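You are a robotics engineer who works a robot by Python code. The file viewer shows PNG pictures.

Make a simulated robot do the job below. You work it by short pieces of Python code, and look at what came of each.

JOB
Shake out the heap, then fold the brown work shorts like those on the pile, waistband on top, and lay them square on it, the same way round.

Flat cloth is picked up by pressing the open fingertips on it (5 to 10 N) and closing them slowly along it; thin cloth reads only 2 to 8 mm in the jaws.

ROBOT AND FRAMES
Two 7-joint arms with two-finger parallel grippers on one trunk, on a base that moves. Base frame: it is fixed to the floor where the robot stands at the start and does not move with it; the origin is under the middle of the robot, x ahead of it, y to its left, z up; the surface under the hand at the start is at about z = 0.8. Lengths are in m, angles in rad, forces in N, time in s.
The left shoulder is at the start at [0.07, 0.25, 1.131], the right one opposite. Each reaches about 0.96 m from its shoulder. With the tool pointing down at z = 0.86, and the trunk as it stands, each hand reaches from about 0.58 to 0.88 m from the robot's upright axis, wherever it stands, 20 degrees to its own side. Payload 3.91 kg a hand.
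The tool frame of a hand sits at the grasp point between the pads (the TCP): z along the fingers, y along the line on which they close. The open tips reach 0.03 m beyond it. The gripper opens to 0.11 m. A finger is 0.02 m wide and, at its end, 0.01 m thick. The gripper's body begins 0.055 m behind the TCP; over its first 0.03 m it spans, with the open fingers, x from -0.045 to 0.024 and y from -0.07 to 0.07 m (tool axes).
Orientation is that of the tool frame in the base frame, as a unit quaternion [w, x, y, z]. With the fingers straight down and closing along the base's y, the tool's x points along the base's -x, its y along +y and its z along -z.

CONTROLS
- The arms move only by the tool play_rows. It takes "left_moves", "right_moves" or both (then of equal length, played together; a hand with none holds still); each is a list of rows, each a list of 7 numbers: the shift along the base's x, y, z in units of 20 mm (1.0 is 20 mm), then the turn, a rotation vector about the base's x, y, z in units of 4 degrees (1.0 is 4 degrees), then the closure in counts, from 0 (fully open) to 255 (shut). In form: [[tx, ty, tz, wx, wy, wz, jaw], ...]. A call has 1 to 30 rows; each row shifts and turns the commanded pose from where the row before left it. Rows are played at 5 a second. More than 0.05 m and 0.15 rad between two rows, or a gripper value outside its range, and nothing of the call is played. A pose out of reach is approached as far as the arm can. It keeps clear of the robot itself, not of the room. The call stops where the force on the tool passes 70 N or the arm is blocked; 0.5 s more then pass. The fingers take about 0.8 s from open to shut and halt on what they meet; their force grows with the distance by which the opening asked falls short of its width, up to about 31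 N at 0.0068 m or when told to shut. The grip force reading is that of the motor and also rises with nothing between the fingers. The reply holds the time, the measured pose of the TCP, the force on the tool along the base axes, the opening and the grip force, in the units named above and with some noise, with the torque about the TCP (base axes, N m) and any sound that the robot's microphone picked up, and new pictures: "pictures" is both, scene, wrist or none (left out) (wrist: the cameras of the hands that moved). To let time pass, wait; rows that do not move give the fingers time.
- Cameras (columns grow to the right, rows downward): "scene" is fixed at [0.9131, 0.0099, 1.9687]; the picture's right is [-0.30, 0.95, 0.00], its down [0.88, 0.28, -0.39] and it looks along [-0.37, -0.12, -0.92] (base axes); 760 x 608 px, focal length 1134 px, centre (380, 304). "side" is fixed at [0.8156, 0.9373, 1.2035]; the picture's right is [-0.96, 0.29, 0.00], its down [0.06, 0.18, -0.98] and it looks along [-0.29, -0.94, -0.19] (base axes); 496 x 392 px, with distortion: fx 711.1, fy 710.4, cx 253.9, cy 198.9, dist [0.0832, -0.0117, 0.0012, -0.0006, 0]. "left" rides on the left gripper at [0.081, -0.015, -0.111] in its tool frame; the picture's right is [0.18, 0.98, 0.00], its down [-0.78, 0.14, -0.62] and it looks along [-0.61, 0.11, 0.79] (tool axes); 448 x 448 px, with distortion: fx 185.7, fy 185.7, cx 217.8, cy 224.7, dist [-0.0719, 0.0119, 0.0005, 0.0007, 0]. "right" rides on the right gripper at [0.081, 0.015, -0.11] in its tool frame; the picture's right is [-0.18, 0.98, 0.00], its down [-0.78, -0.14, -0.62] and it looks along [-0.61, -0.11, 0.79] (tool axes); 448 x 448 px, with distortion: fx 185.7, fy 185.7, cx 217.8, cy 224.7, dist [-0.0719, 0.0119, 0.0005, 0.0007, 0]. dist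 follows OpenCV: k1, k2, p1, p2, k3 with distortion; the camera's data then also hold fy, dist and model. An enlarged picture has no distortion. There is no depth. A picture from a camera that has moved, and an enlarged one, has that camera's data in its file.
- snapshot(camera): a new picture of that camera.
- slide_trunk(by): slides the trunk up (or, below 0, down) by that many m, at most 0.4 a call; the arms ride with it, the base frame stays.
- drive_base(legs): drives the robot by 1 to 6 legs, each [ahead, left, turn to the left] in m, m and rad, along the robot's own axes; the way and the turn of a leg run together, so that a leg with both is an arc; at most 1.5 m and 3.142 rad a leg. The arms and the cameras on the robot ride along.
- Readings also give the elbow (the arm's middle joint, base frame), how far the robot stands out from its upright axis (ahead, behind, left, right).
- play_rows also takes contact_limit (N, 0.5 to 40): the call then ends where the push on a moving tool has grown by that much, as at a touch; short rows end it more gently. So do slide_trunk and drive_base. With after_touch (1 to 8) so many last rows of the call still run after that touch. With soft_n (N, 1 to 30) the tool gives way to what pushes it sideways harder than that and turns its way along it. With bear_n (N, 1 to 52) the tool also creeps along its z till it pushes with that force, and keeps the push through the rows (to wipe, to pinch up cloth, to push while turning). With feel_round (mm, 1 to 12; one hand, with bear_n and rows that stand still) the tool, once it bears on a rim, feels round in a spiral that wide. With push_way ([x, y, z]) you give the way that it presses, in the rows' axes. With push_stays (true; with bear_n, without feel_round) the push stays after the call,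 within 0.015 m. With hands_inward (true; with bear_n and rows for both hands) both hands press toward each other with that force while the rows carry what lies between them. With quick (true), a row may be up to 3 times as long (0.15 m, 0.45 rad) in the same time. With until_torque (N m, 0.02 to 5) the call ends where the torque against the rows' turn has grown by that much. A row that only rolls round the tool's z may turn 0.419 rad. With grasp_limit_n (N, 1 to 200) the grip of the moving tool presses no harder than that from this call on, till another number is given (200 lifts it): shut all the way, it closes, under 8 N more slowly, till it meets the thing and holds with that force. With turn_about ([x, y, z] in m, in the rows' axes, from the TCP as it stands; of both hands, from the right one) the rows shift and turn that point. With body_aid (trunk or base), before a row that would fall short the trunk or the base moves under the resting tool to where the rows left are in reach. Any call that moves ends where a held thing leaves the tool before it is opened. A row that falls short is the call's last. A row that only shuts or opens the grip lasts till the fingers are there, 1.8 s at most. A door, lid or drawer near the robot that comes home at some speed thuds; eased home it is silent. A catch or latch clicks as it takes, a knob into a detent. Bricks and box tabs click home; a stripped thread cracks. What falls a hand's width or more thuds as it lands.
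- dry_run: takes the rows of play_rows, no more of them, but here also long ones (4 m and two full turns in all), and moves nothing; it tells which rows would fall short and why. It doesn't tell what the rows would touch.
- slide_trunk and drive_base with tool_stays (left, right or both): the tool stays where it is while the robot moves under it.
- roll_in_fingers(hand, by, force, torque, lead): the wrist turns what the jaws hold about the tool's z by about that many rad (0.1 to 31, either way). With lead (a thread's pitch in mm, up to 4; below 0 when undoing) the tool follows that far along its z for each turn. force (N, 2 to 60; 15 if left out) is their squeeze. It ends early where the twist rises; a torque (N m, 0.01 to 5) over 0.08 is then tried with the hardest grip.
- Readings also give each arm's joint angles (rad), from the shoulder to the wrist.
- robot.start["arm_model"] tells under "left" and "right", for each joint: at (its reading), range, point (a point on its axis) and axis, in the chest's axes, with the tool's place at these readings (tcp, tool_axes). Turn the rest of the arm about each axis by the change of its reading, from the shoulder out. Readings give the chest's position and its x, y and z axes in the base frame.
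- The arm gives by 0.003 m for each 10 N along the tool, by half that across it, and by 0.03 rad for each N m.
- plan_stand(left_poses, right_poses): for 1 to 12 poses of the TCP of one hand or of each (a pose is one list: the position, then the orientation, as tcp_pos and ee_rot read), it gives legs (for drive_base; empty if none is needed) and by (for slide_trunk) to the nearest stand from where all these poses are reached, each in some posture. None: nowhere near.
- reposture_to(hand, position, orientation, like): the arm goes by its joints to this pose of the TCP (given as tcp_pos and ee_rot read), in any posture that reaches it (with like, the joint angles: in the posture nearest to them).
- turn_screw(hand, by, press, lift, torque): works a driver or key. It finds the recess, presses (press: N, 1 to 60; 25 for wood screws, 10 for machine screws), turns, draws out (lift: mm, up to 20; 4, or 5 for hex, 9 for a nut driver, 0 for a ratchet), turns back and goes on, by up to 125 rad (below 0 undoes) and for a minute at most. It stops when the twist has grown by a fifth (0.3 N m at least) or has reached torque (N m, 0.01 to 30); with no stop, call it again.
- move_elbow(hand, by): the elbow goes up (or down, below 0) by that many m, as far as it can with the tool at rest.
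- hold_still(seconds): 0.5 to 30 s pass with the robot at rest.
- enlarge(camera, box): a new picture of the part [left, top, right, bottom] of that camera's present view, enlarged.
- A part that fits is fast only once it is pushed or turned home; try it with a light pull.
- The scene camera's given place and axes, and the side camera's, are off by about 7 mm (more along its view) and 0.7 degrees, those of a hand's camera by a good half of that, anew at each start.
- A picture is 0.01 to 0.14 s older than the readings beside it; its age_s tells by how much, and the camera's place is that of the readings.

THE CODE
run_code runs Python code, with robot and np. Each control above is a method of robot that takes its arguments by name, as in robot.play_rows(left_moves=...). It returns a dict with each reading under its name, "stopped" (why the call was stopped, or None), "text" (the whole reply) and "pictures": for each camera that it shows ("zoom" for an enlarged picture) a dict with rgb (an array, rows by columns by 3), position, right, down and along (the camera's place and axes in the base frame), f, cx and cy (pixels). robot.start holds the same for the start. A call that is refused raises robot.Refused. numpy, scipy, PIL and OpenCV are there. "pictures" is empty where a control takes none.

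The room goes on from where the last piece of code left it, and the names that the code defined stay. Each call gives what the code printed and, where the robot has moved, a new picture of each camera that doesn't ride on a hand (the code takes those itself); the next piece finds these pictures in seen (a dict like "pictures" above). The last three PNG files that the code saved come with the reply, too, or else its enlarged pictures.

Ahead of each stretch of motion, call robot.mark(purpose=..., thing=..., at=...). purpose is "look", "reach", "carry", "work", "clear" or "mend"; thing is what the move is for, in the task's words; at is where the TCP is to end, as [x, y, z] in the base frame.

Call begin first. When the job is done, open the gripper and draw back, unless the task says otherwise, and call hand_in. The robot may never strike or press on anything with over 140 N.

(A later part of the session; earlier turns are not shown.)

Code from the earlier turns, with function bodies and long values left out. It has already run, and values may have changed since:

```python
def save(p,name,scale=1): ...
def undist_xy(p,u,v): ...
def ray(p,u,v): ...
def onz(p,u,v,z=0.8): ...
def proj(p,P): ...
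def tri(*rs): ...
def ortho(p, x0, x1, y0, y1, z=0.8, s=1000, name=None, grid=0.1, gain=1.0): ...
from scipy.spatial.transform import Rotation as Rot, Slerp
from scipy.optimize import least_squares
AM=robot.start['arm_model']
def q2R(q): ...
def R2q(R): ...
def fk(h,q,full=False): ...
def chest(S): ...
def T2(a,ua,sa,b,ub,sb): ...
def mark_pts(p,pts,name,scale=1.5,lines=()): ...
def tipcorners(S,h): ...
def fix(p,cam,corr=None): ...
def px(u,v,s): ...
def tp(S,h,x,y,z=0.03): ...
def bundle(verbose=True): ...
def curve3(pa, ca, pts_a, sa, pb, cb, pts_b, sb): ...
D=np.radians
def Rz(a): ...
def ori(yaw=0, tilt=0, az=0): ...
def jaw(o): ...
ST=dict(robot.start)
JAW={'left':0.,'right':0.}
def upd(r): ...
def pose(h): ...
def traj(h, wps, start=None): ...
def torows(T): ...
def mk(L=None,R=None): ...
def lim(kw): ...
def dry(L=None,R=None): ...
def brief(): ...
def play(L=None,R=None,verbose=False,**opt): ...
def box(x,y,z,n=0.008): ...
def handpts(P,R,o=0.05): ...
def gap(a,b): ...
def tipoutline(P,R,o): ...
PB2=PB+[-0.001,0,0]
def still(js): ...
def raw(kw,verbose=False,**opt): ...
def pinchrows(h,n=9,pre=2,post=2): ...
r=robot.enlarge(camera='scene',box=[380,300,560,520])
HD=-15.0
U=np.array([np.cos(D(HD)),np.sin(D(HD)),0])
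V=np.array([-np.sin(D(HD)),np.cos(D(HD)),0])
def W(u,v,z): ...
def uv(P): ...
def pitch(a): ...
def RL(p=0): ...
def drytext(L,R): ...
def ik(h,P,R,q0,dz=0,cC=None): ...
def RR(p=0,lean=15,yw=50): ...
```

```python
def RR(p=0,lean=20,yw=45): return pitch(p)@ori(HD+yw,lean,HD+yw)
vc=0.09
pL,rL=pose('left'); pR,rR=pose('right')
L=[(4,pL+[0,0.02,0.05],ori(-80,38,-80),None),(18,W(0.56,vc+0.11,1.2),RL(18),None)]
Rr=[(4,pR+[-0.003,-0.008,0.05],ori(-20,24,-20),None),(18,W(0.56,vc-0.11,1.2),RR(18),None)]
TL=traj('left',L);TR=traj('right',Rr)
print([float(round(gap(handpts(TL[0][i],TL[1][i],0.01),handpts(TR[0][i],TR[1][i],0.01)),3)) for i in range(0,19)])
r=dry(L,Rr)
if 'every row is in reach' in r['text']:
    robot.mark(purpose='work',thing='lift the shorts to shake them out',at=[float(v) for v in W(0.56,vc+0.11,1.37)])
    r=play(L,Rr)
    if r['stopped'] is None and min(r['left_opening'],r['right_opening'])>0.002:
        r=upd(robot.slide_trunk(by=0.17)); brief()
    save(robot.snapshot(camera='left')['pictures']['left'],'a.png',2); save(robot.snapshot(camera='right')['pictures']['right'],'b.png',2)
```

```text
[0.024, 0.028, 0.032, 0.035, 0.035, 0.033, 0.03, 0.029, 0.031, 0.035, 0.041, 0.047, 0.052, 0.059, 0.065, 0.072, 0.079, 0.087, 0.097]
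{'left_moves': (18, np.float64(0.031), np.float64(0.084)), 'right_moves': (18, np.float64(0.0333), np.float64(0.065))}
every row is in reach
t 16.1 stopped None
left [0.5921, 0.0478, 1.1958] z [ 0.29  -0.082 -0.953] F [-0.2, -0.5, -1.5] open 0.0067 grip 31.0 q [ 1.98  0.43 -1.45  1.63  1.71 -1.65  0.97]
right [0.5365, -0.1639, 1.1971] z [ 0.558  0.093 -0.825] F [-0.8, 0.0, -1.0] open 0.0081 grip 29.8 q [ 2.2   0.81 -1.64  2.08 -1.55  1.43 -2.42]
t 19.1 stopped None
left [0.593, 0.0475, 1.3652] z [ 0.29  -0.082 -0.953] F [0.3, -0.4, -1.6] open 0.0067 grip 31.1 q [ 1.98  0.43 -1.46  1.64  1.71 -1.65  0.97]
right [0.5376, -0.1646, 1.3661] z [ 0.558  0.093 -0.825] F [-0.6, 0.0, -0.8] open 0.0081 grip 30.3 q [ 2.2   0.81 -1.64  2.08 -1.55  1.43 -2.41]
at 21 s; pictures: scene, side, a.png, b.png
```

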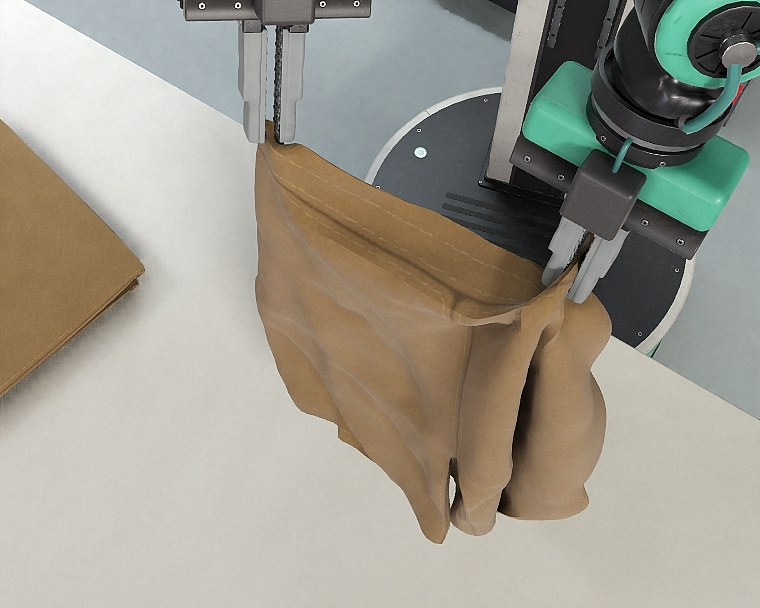

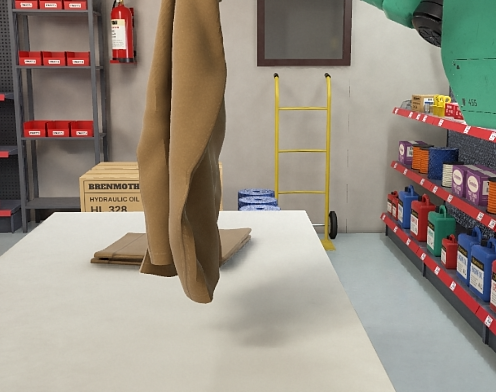

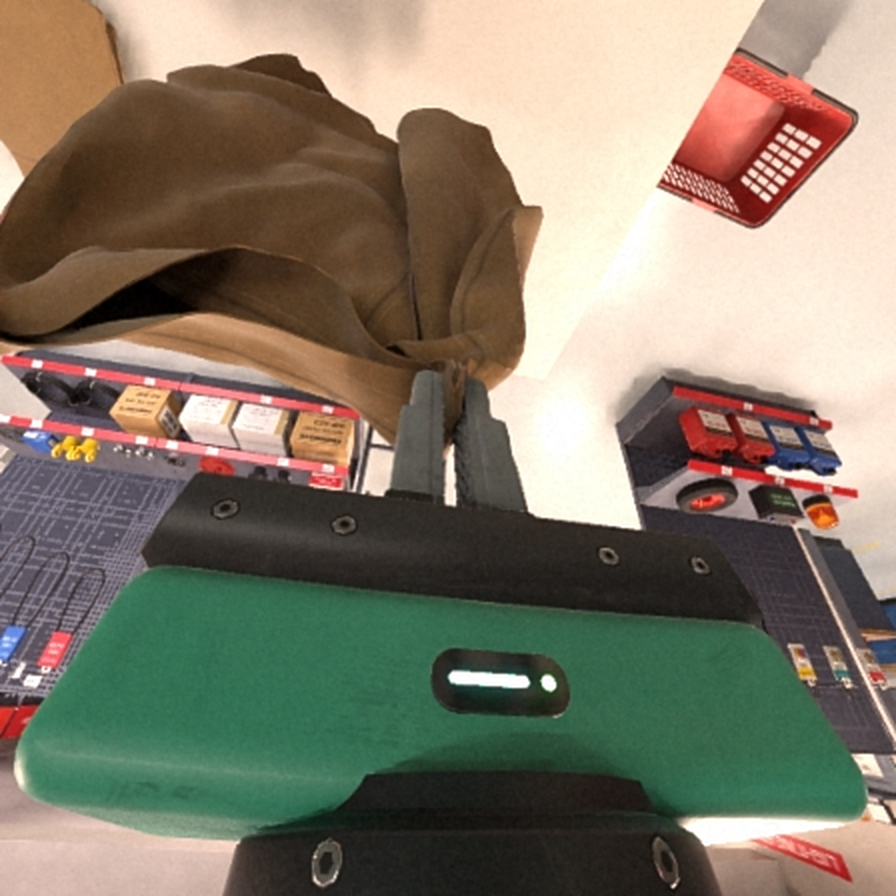

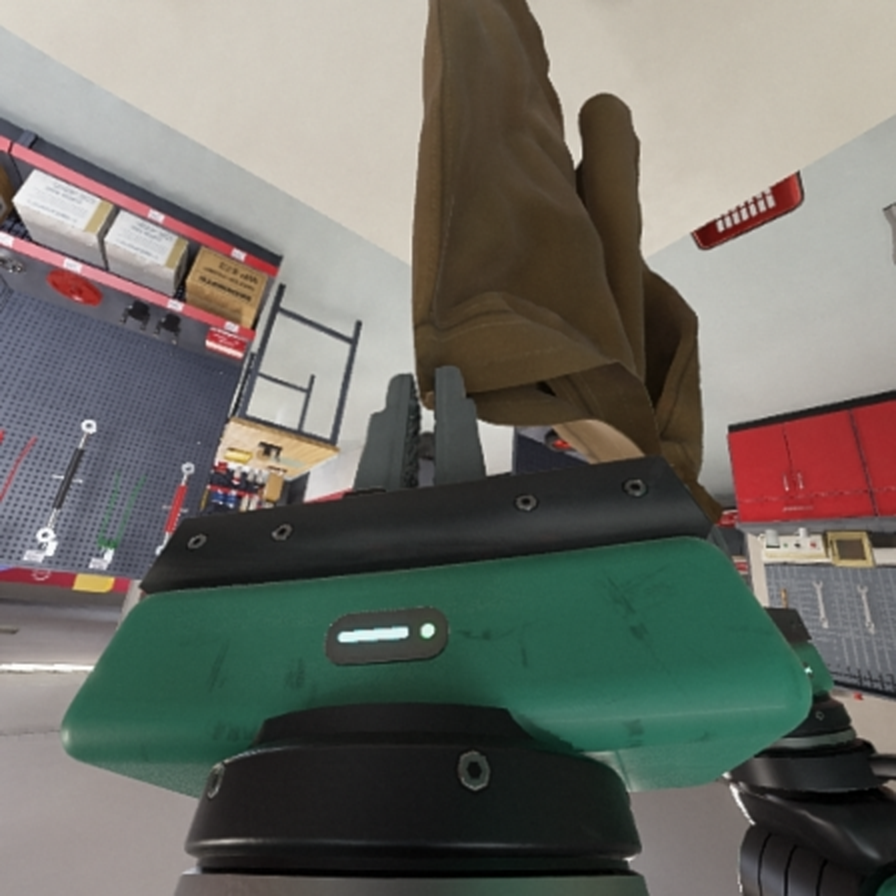

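```python
r=robot.enlarge(camera='scene',box=[230,90,640,420]); zz=r['pictures']['zoom']; save(zz,'a.png',1.5)
r=robot.enlarge(camera='left',box=[140,90,290,240]); save(r['pictures']['zoom'],'b.png',2)
r=robot.enlarge(camera='right',box=[190,110,370,270]); save(r['pictures']['zoom'],'c.png',2)
```

```text
at 24 s; pictures: a.png, b.png, c.png
```

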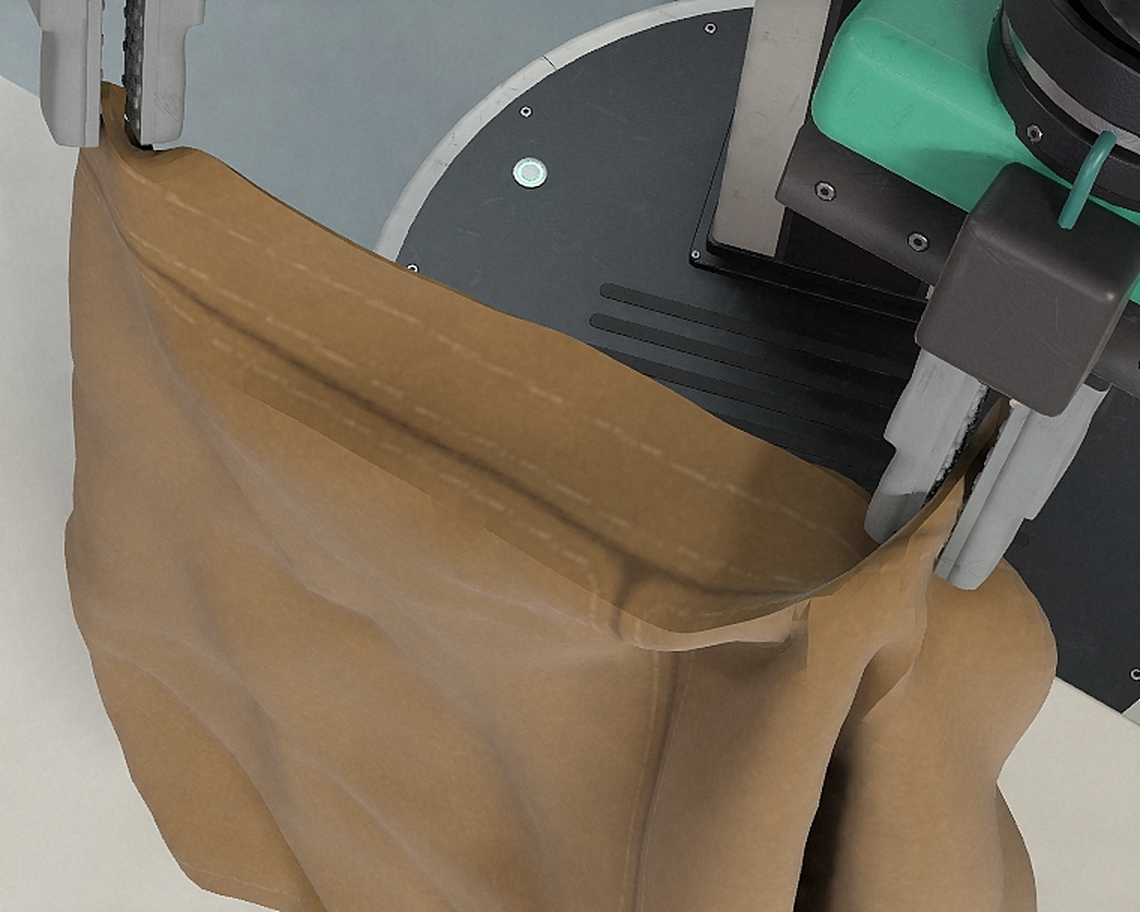

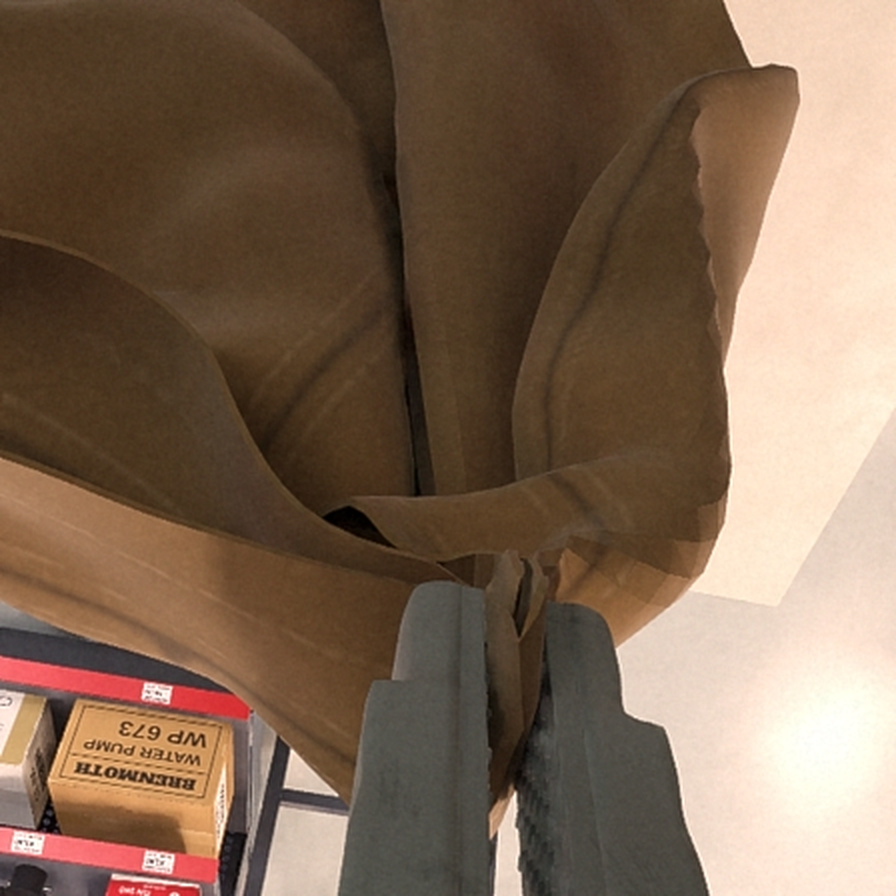

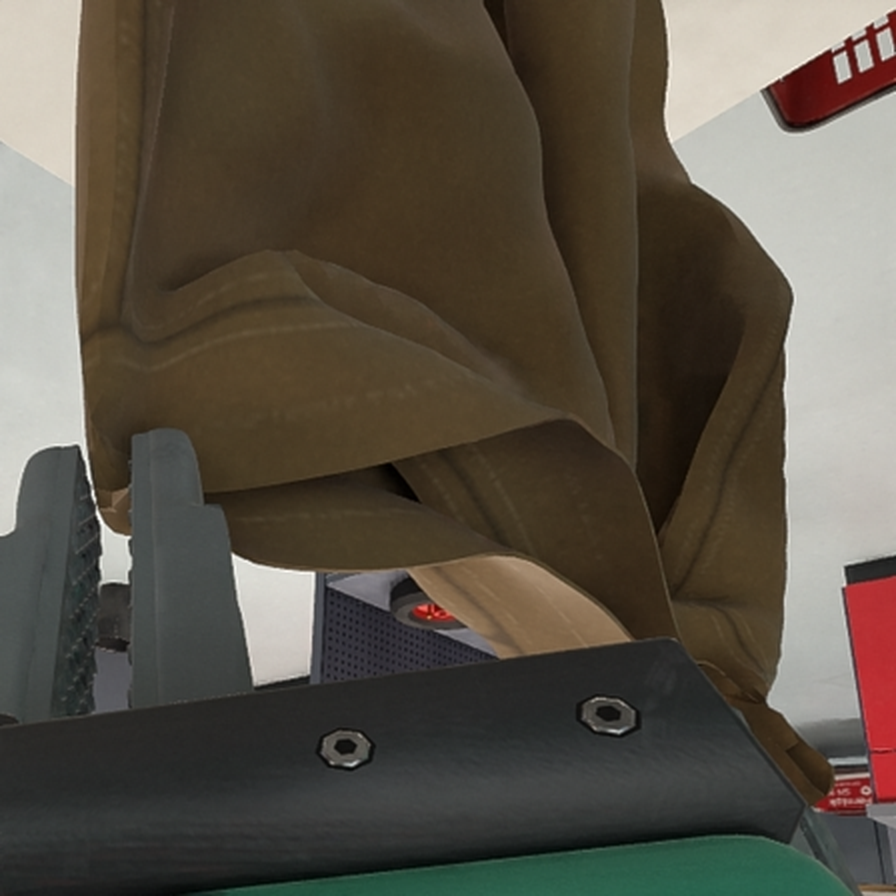

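```python
L=[(8,W(0.555,0.17,1.24),ori(HD-35,35,HD-80),None),(10,W(0.555,0.17,1.225),ori(HD-45,42,HD-85),jaw(0.06)),(11,W(0.555,0.175,1.22),ori(HD-49,45,HD-87),jaw(0.07)),(19,W(0.555,0.30,1.10),ori(HD-90,72,HD-90),jaw(0.07))]
Rr=[(8,W(0.56,0.03,1.43),RR(22),None),(19,None,None,None)]
TL=traj('left',L);TR=traj('right',Rr)
print([float(round(gap(handpts(TL[0][i],TL[1][i],0.06),handpts(TR[0][i],TR[1][i],0.01)),3)) for i in range(0,20)])
r=dry(L,Rr)
if 'every row is in reach' in r['text']:
    robot.mark(purpose='mend',thing='left waistband corner of the shorts',at=[float(v) for v in W(0.555,0.30,1.10)])
    r=play(L,Rr)
    save(robot.snapshot(camera='left')['pictures']['left'],'a.png',2); save(robot.snapshot(camera='right')['pictures']['right'],'b.png',2)
```

```text
[0.095, 0.086, 0.082, 0.082, 0.085, 0.093, 0.101, 0.111, 0.123, 0.135, 0.146, 0.159, 0.178, 0.198, 0.218, 0.242, 0.269, 0.3, 0.335, 0.371]
{'left_moves': (19, np.float64(0.0329), np.float64(0.104)), 'right_moves': (19, np.float64(0.0145), np.float64(0.01))}
every row is in reach
t 29.1 stopped None
left [0.6137, 0.1466, 1.101] z [-0.246 -0.919 -0.308] F [0.2, 0.3, 0.0] open 0.0697 grip 0.1 q [ 0.93  0.7  -0.9   1.44  2.28 -1.35 -1.35]
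right [0.548, -0.1143, 1.4305] z [ 0.62   0.085 -0.78 ] F [-0.6, -0.2, -2.7] open 0.0081 grip 30.0 q [ 2.26  0.66 -1.59  1.94 -1.54  1.48 -2.4 ]
at 31 s; pictures: scene, side, a.png, b.png
```

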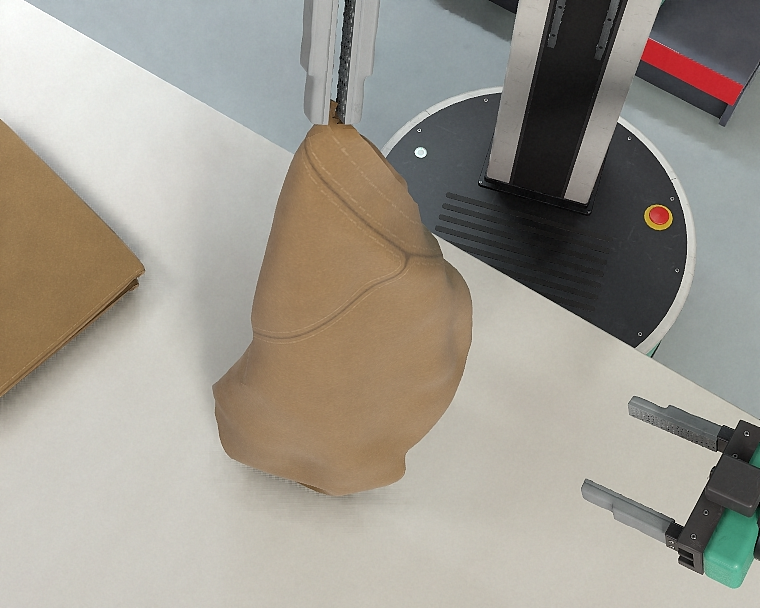

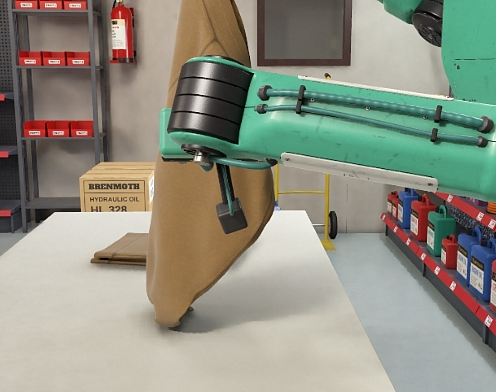

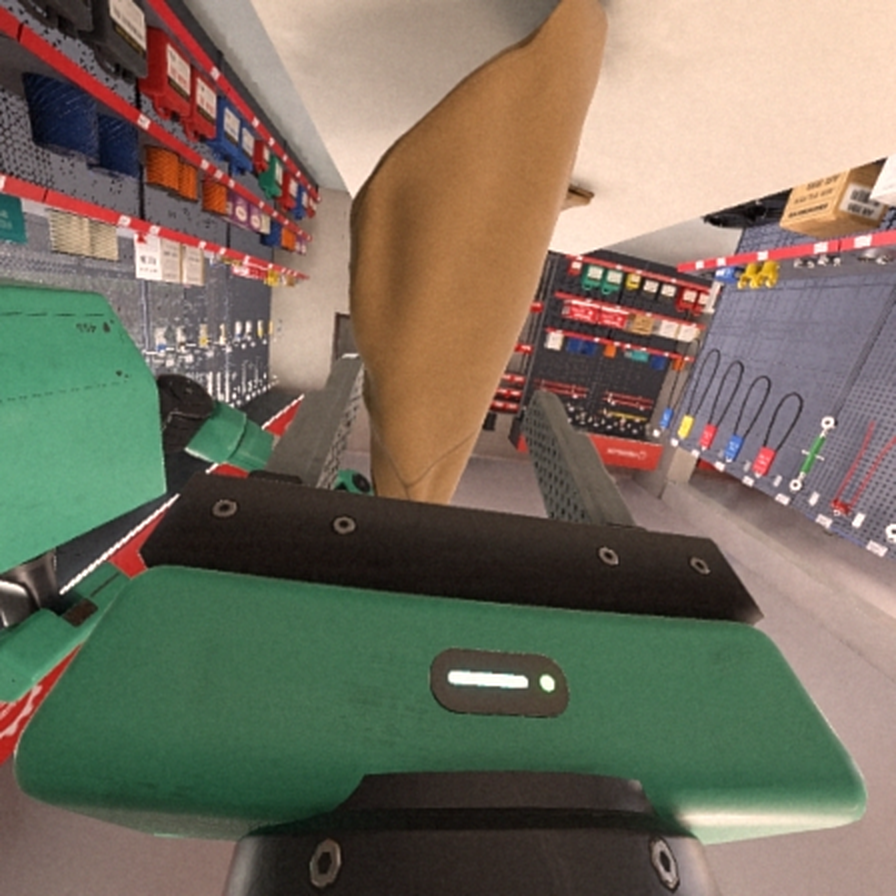

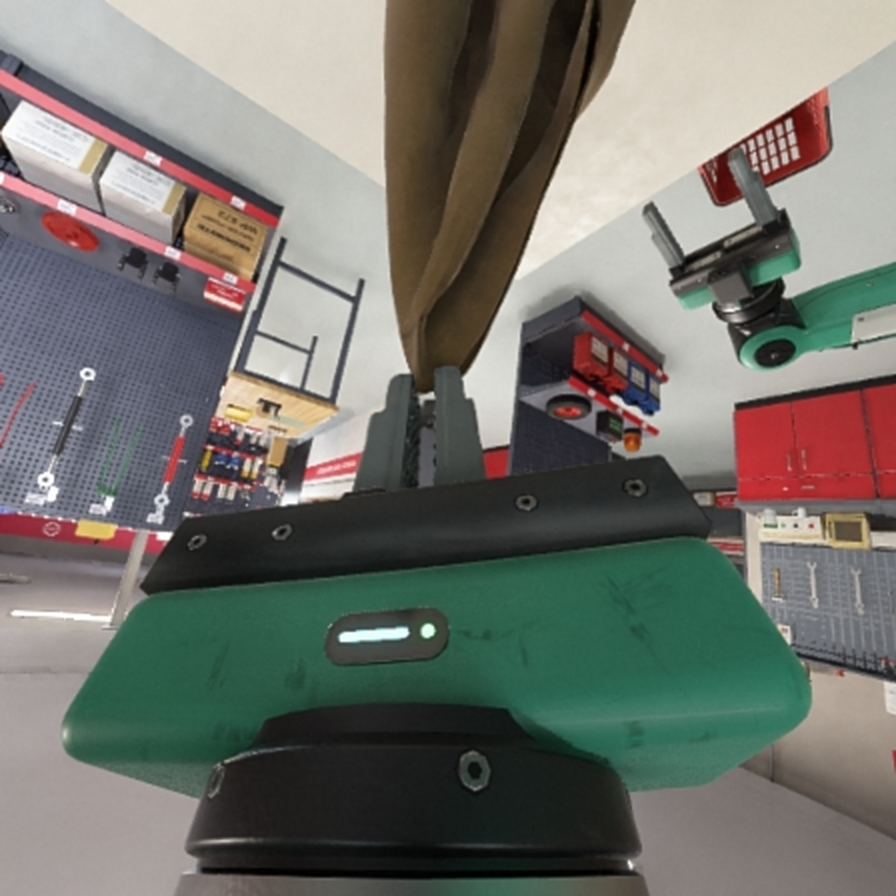

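```python
r=robot.enlarge(camera='right',box=[180,0,340,160]); zq=r['pictures']['zoom']; save(zq,'a.png',2)
r=robot.enlarge(camera='left',box=[140,60,290,260]); zw=r['pictures']['zoom']; save(zw,'b.png',2)
r=robot.enlarge(camera='side',box=[130,0,330,340]); ze=r['pictures']['zoom']; save(ze,'c.png',2.4)
```

```text
at 33 s; pictures: a.png, b.png, c.png
```

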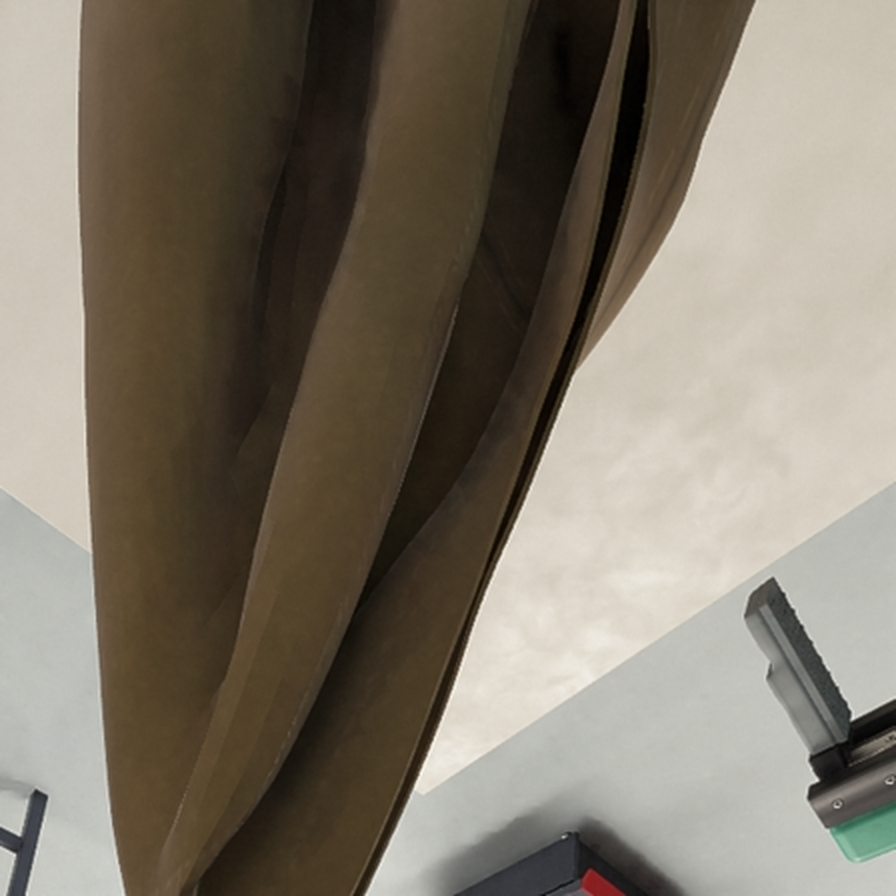

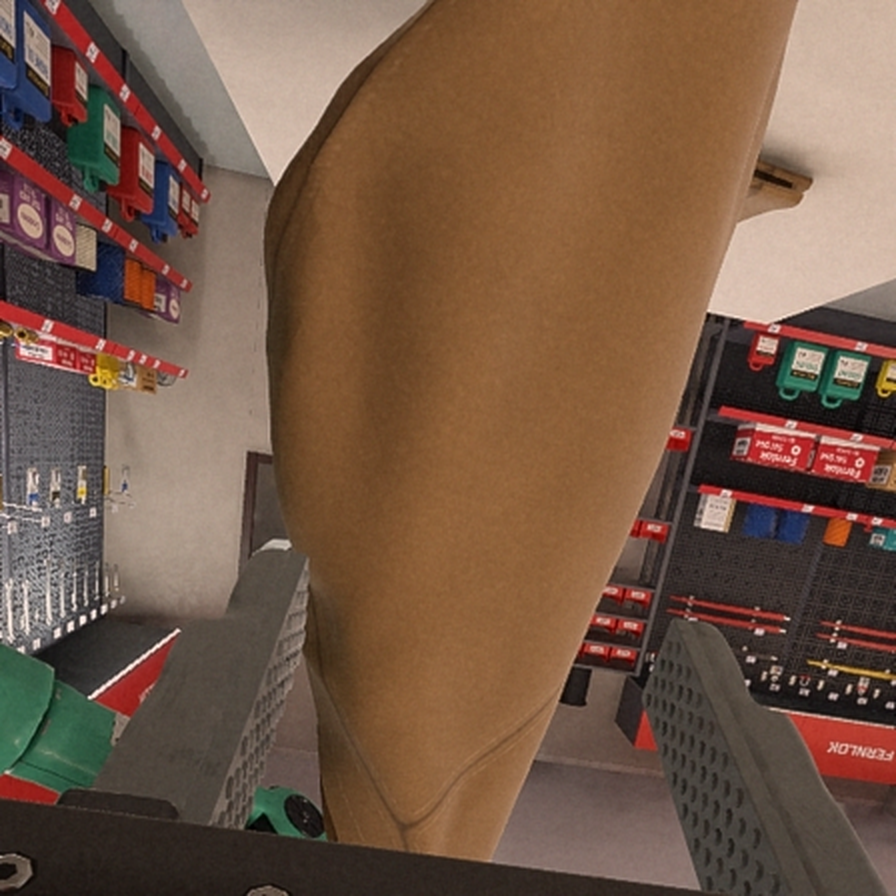

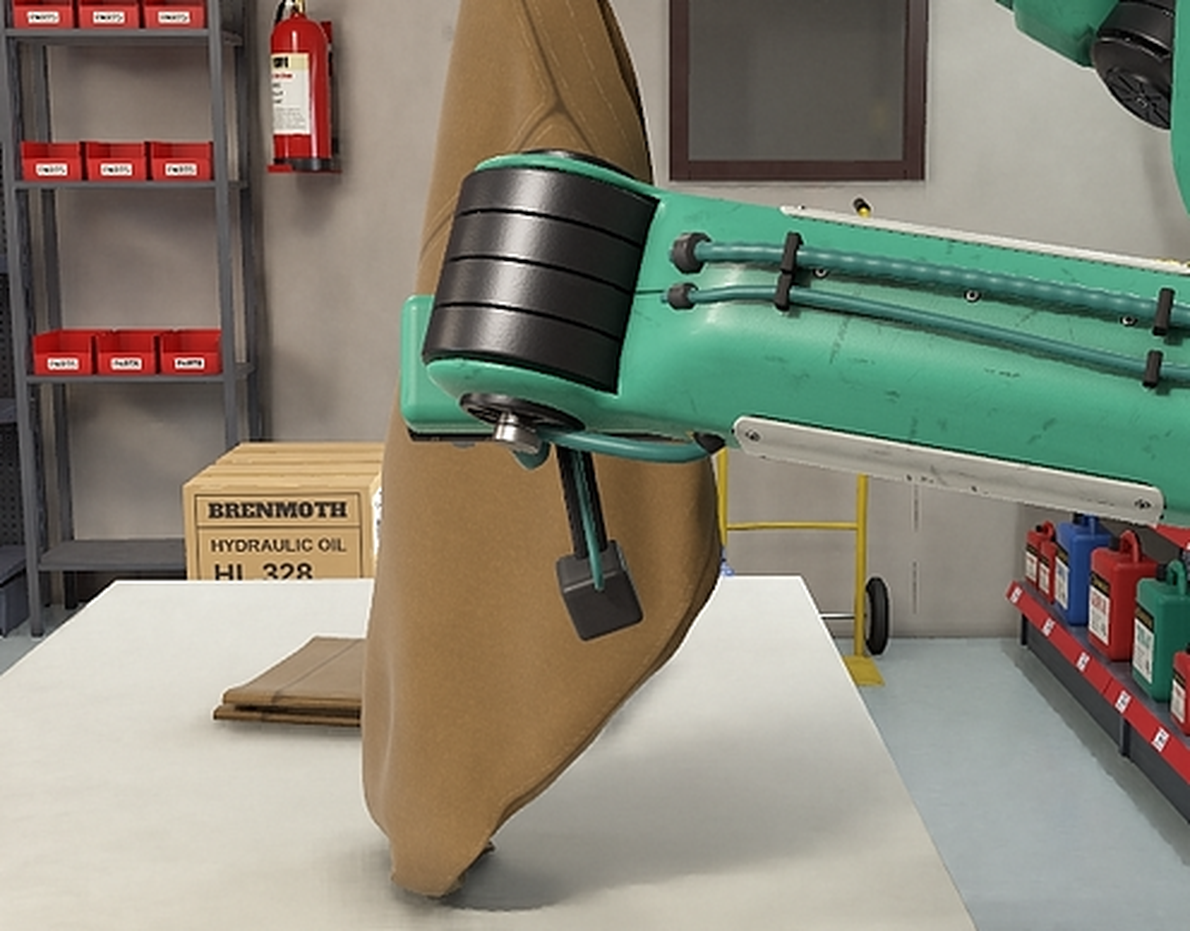

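```python
pR,rR=pose('right')
Rt=ori(HD+45-125,20,HD+10)
Rr=[(18,W(0.59,0.02,1.47),Rt,None)]
r=dry(None,Rr)
if 'every row is in reach' in r['text']:
    robot.mark(purpose='mend',thing='turn the free waistband corner toward the left hand',at=[float(v) for v in W(0.59,0.02,1.47)])
    r=play(None,Rr)
    save(robot.snapshot(camera='left')['pictures']['left'],'a.png',2); save(robot.snapshot(camera='right')['pictures']['right'],'b.png',2)
```

```text
{'right_moves': (18, np.float64(0.0029), np.float64(0.123))}
every row is in reach
t 38.0 stopped None
left [0.6137, 0.1466, 1.101] z [-0.246 -0.919 -0.308] F [-0.1, 0.2, 0.0] open 0.0697 grip 0.1 q [ 0.93  0.7  -0.9   1.44  2.28 -1.35 -1.35]
right [0.5746, -0.1354, 1.4703] z [ 0.337 -0.035 -0.941] F [-0.5, -0.2, -2.4] open 0.003 grip 13.7 q [ 2.35  0.53 -1.71  1.58 -1.22  1.68 -0.46]
at 40 s; pictures: scene, side, a.png, b.png
```

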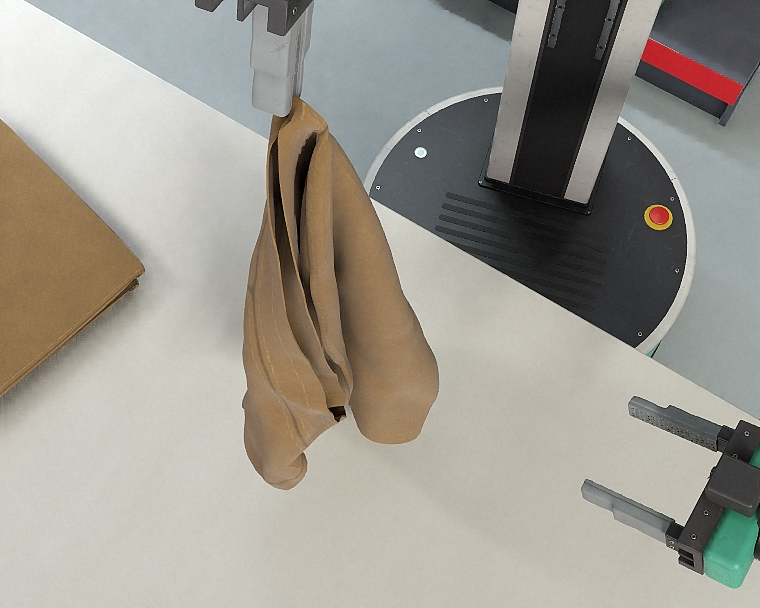

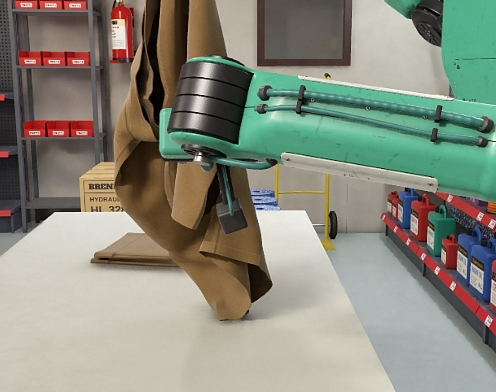

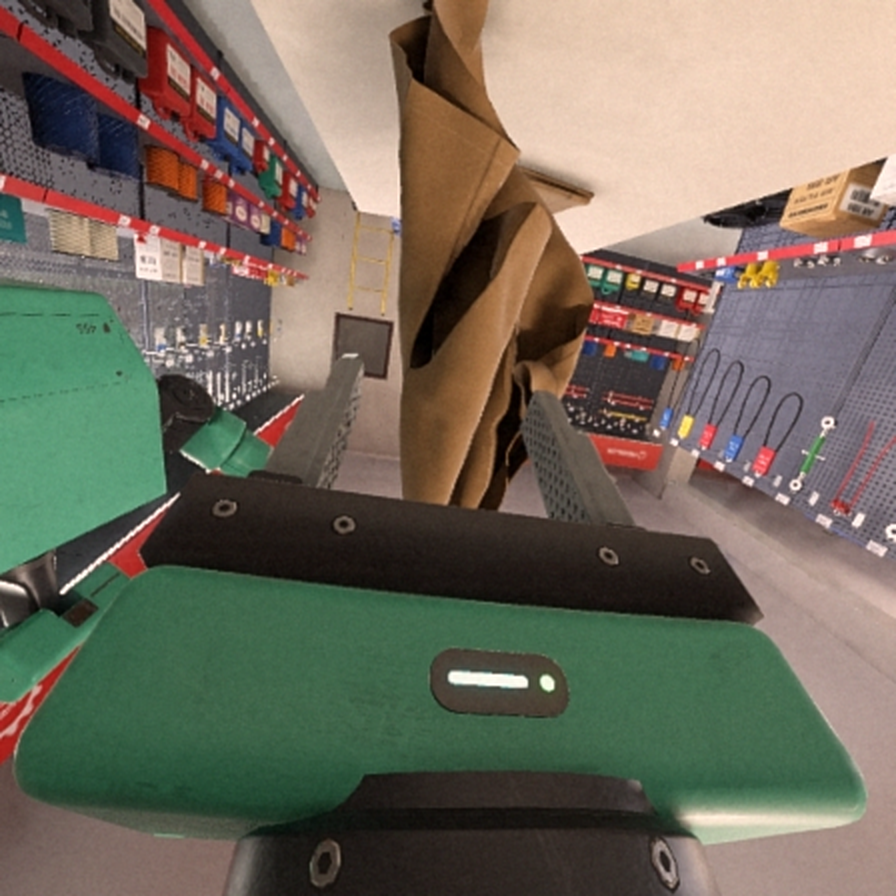

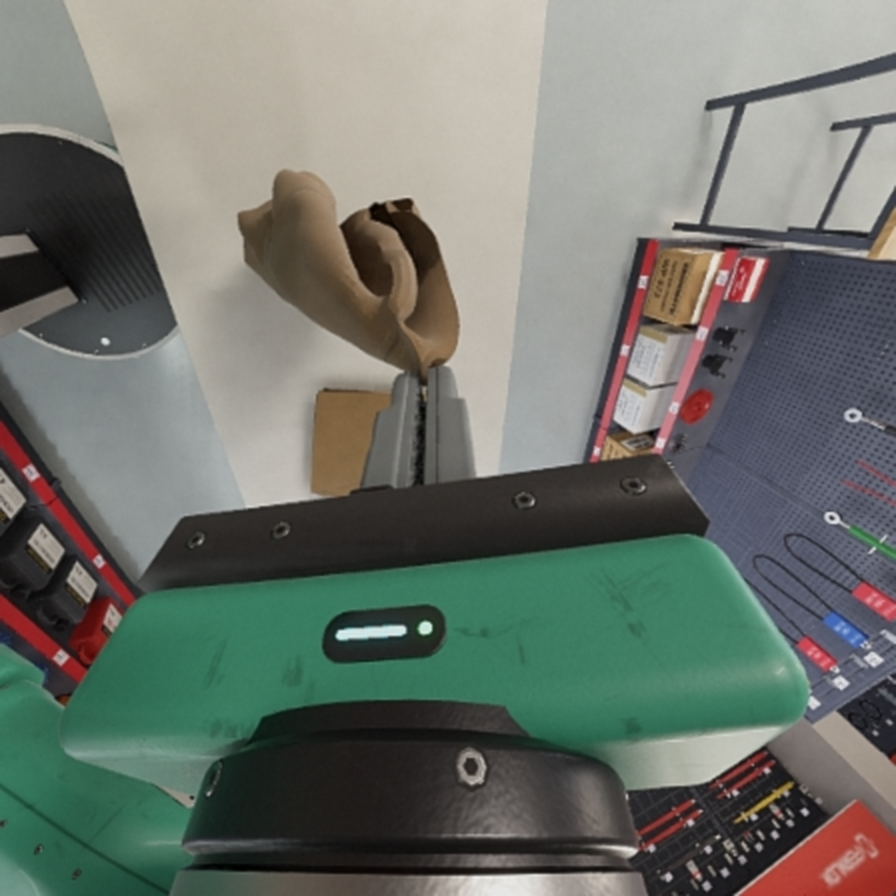

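```python
r=robot.enlarge(camera='scene',box=[230,290,450,470]); zc=r['pictures']['zoom']; save(zc,'a.png',1.5)
r=robot.enlarge(camera='left',box=[220,130,320,230]); zw=r['pictures']['zoom']; save(zw,'b.png',2)
r=robot.enlarge(camera='right',box=[130,80,250,200]); zq=r['pictures']['zoom']; save(zq,'c.png',2)
print(r['text'])
```

```text
3.47 times; it has an f, cx and cy of its own
at 43 s; pictures: a.png, b.png, c.png
```

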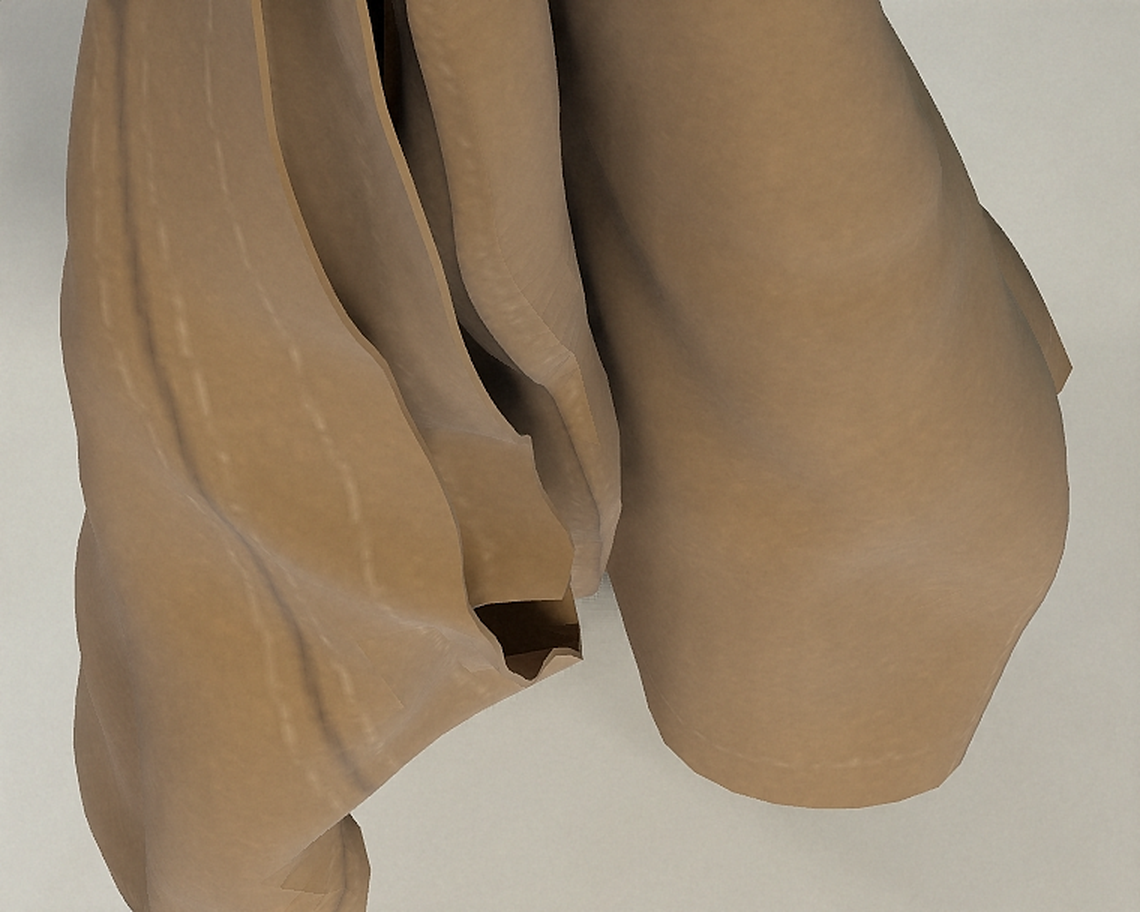

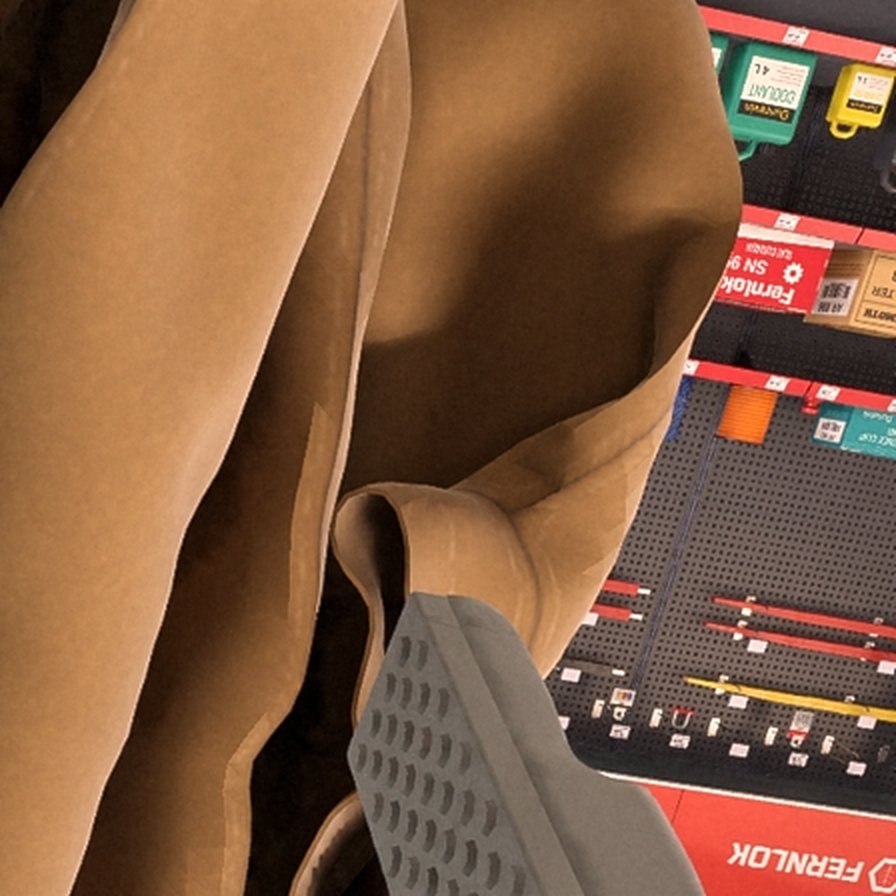

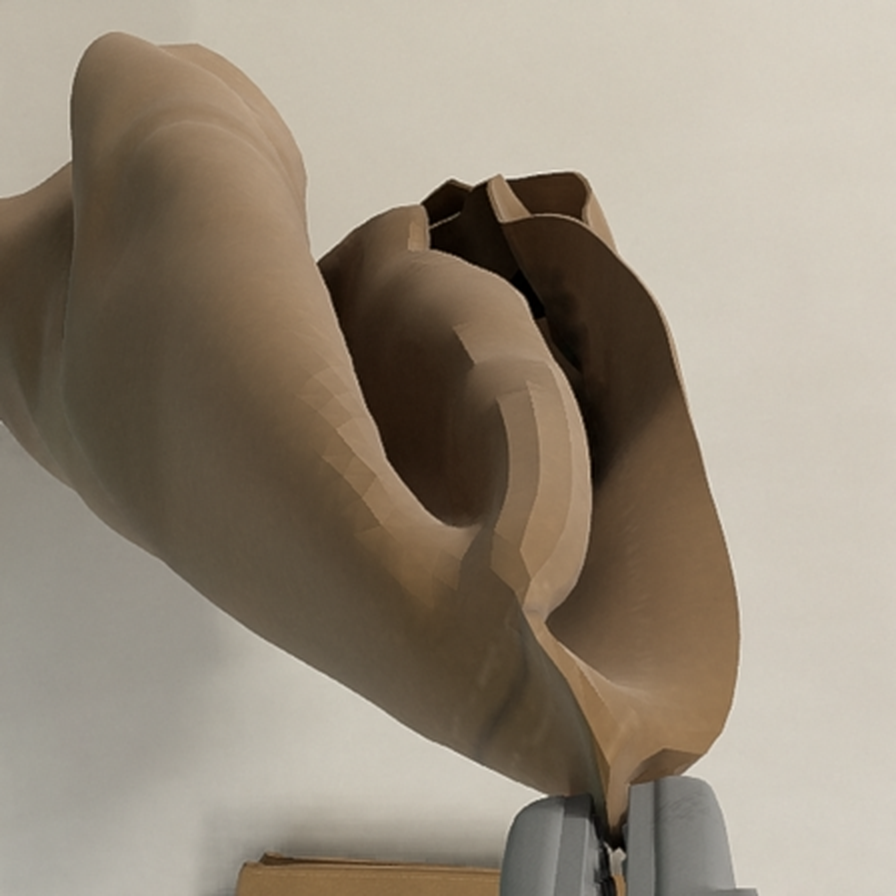

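```python
def R3(p,c,u,v,s): return ray(fix(p,c),*px(u,v,s))
print('corner',tri(R3(zc,'scene',582,655,1.5),R3(zw,'left',340,515,2)), tri(R3(zc,'scene',582,655,1.5),R3(zq,'right',452,182,2)))
print('corner2',tri(R3(zc,'scene',527,685,1.5),R3(zw,'left',392,490,2)))
print('seam at side',tri(R3(zc,'scene',365,785,1.5),R3(zw,'left',515,512,2)))
print('outer ply edge'); curve3(zw,'left',[(392,490),(405,530),(408,590)],2,zc,'scene',[(527,685),(470,605),(460,520),(425,440),(380,355),(300,240),(265,100)],1.5)
print('inner ply edge'); curve3(zw,'left',[(333,530),(350,570),(372,610),(358,700)],2,zc,'scene',[(582,655),(575,600),(572,545),(528,440),(470,350),(420,210),(380,80)],1.5)
print('seam'); curve3(zw,'left',[(515,512),(535,560),(540,620)],2,zc,'scene',[(365,785),(320,710),(280,590),(200,490),(150,350)],1.5)
print('neighbour (right side seam)'); curve3(zw,'left',[(370,150),(360,300),(330,520),(305,690),(248,790)],2,zc,'scene',[(590,597),(615,520),(600,420),(572,352),(500,320),(460,250),(440,100)],1.5)
print('outer ply far'); curve3(zq,'right',[(585,178),(585,220),(640,280),(680,390),(735,600)],2,zc,'scene',[(527,685),(470,605),(460,520),(425,440),(380,355),(300,240),(265,100),(255,0)],1.5)
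ortho(fix(zc,'scene'),0.5,0.76,-0.22,0.04,z=1.11,s=3400,name='a.png',grid=0.02);
```

```text
corner (array([ 0.645, -0.088,  1.097]), [0.007674595718953465, 0.0076745957189536355]) (array([ 0.658, -0.087,  1.114]), [0.00127153319491982, 0.0012715331949197976])
corner2 (array([ 0.652, -0.096,  1.091]), [0.005584272371710978, 0.005584272371710866])
seam at side (array([ 0.679, -0.115,  1.093]), [0.003016971436273708, 0.003016971436273621])
outer ply edge
(392, 490) [ 0.648 -0.109  1.094] 0.0001 [468.75  594.375]
(405, 530) [ 0.653 -0.105  1.101] 0.0 [477.125 615.   ]
(408, 590) [ 0.656 -0.103  1.114] 0.0 [477.125 615.   ]
inner ply edge
(333, 530) [ 0.637 -0.095  1.103] 0.0001 [568.333 536.25 ]
(350, 570) [ 0.642 -0.092  1.111] 0.0001 [572.875 561.042]
(372, 610) [ 0.649 -0.09   1.118] 0.0 [574.375 588.542]
(358, 700) [ 0.651 -0.089  1.138] 0.0 [572.875 561.042]
seam
(515, 512) [ 0.677 -0.12   1.094] 0.0001 [338.75 741.25]
(535, 560) [ 0.683 -0.114  1.103] 0.0 [357.5 772.5]
(540, 620) [ 0.687 -0.111  1.115] 0.0 [363.125 781.875]
neighbour (right side seam)
(370, 150) [ 0.624 -0.098  1.027] 0.0017 [590. 597.]
(360, 300) [ 0.631 -0.095  1.056] 0.0 [590. 597.]
(330, 520) [ 0.635 -0.089  1.101] 0.0 [606.667 545.667]
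(305, 690) [ 0.639 -0.087  1.138] 0.0 [611.25 495.  ]
(248, 790) [ 0.632 -0.093  1.165] 0.0 [583.667 380.333]
outer ply far
(585, 178) [ 0.678 -0.093  1.184] 0.0 [481.875 621.667]
(585, 220) [ 0.669 -0.099  1.206] 0.0 [451.25 500.  ]
(640, 280) [ 0.665 -0.11   1.25 ] 0.0 [373.333 345.417]
(680, 390) [ 0.655 -0.125  1.294] 0.0001 [267.917 111.667]
(735, 600) [ 0.648 -0.142  1.326] 0.0169 [255.   0.]
at 43 s; pictures: a.png
```

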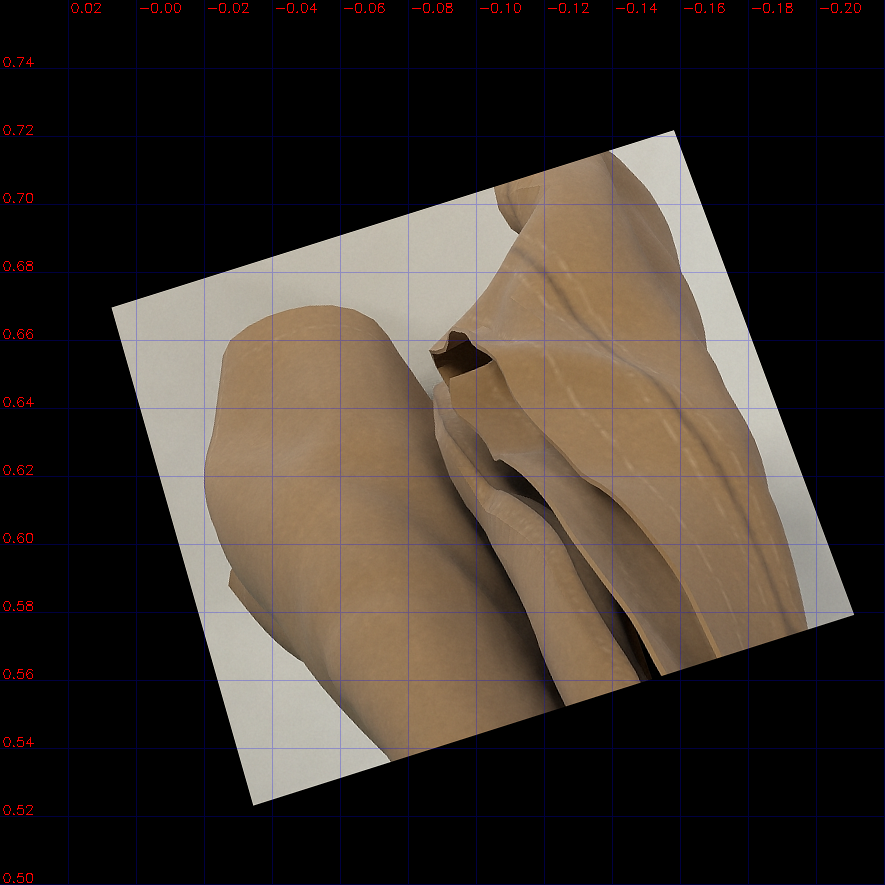

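```python
RG=ori(-80,110,-80)
tip0=np.array([0.655,-0.055,1.078]); P0=tip0-0.03*RG[:,2]
L=[(8,P0,RG,jaw(0.04))]
L=[(6,P0*0.8+pose('left')[0]*0.2+[0.005,0,0],ori(-84,104,-84),jaw(0.045)),(9,P0,RG,jaw(0.04))]
r=dry(L,None)
if 'every row is in reach' in r['text']:
    robot.mark(purpose='reach',thing='left waistband corner of the shorts',at=[0.662,-0.09,1.10])
    r=play(L,None)
    r=robot.enlarge(camera='left',box=[130,120,310,270]); zw=r['pictures']['zoom']; save(zw,'b.png',2.2)
    r=robot.enlarge(camera='scene',box=[270,330,450,480]); zc=r['pictures']['zoom']; save(zc,'a.png',1.5)
    r=robot.enlarge(camera='right',box=[155,65,235,145]); zq=r['pictures']['zoom']; save(zq,'c.png',2)
```

```text
{'left_moves': (9, np.float64(0.0314), np.float64(0.111))}
every row is in reach
t 46.3 stopped None
left [0.6488, -0.0272, 1.0673] z [ 0.162 -0.927  0.339] F [0.1, 0.3, -0.1] open 0.0417 grip 0.1 q [ 0.57  0.24 -0.65  1.35  2.44 -0.85 -1.72]
right [0.5748, -0.1363, 1.4703] z [ 0.337 -0.034 -0.941] F [-0.4, 0.2, -2.4] open 0.003 grip 14.0 q [ 2.35  0.53 -1.71  1.58 -1.22  1.68 -0.46]
at 47 s; pictures: scene, side, b.png, a.png, c.png
```

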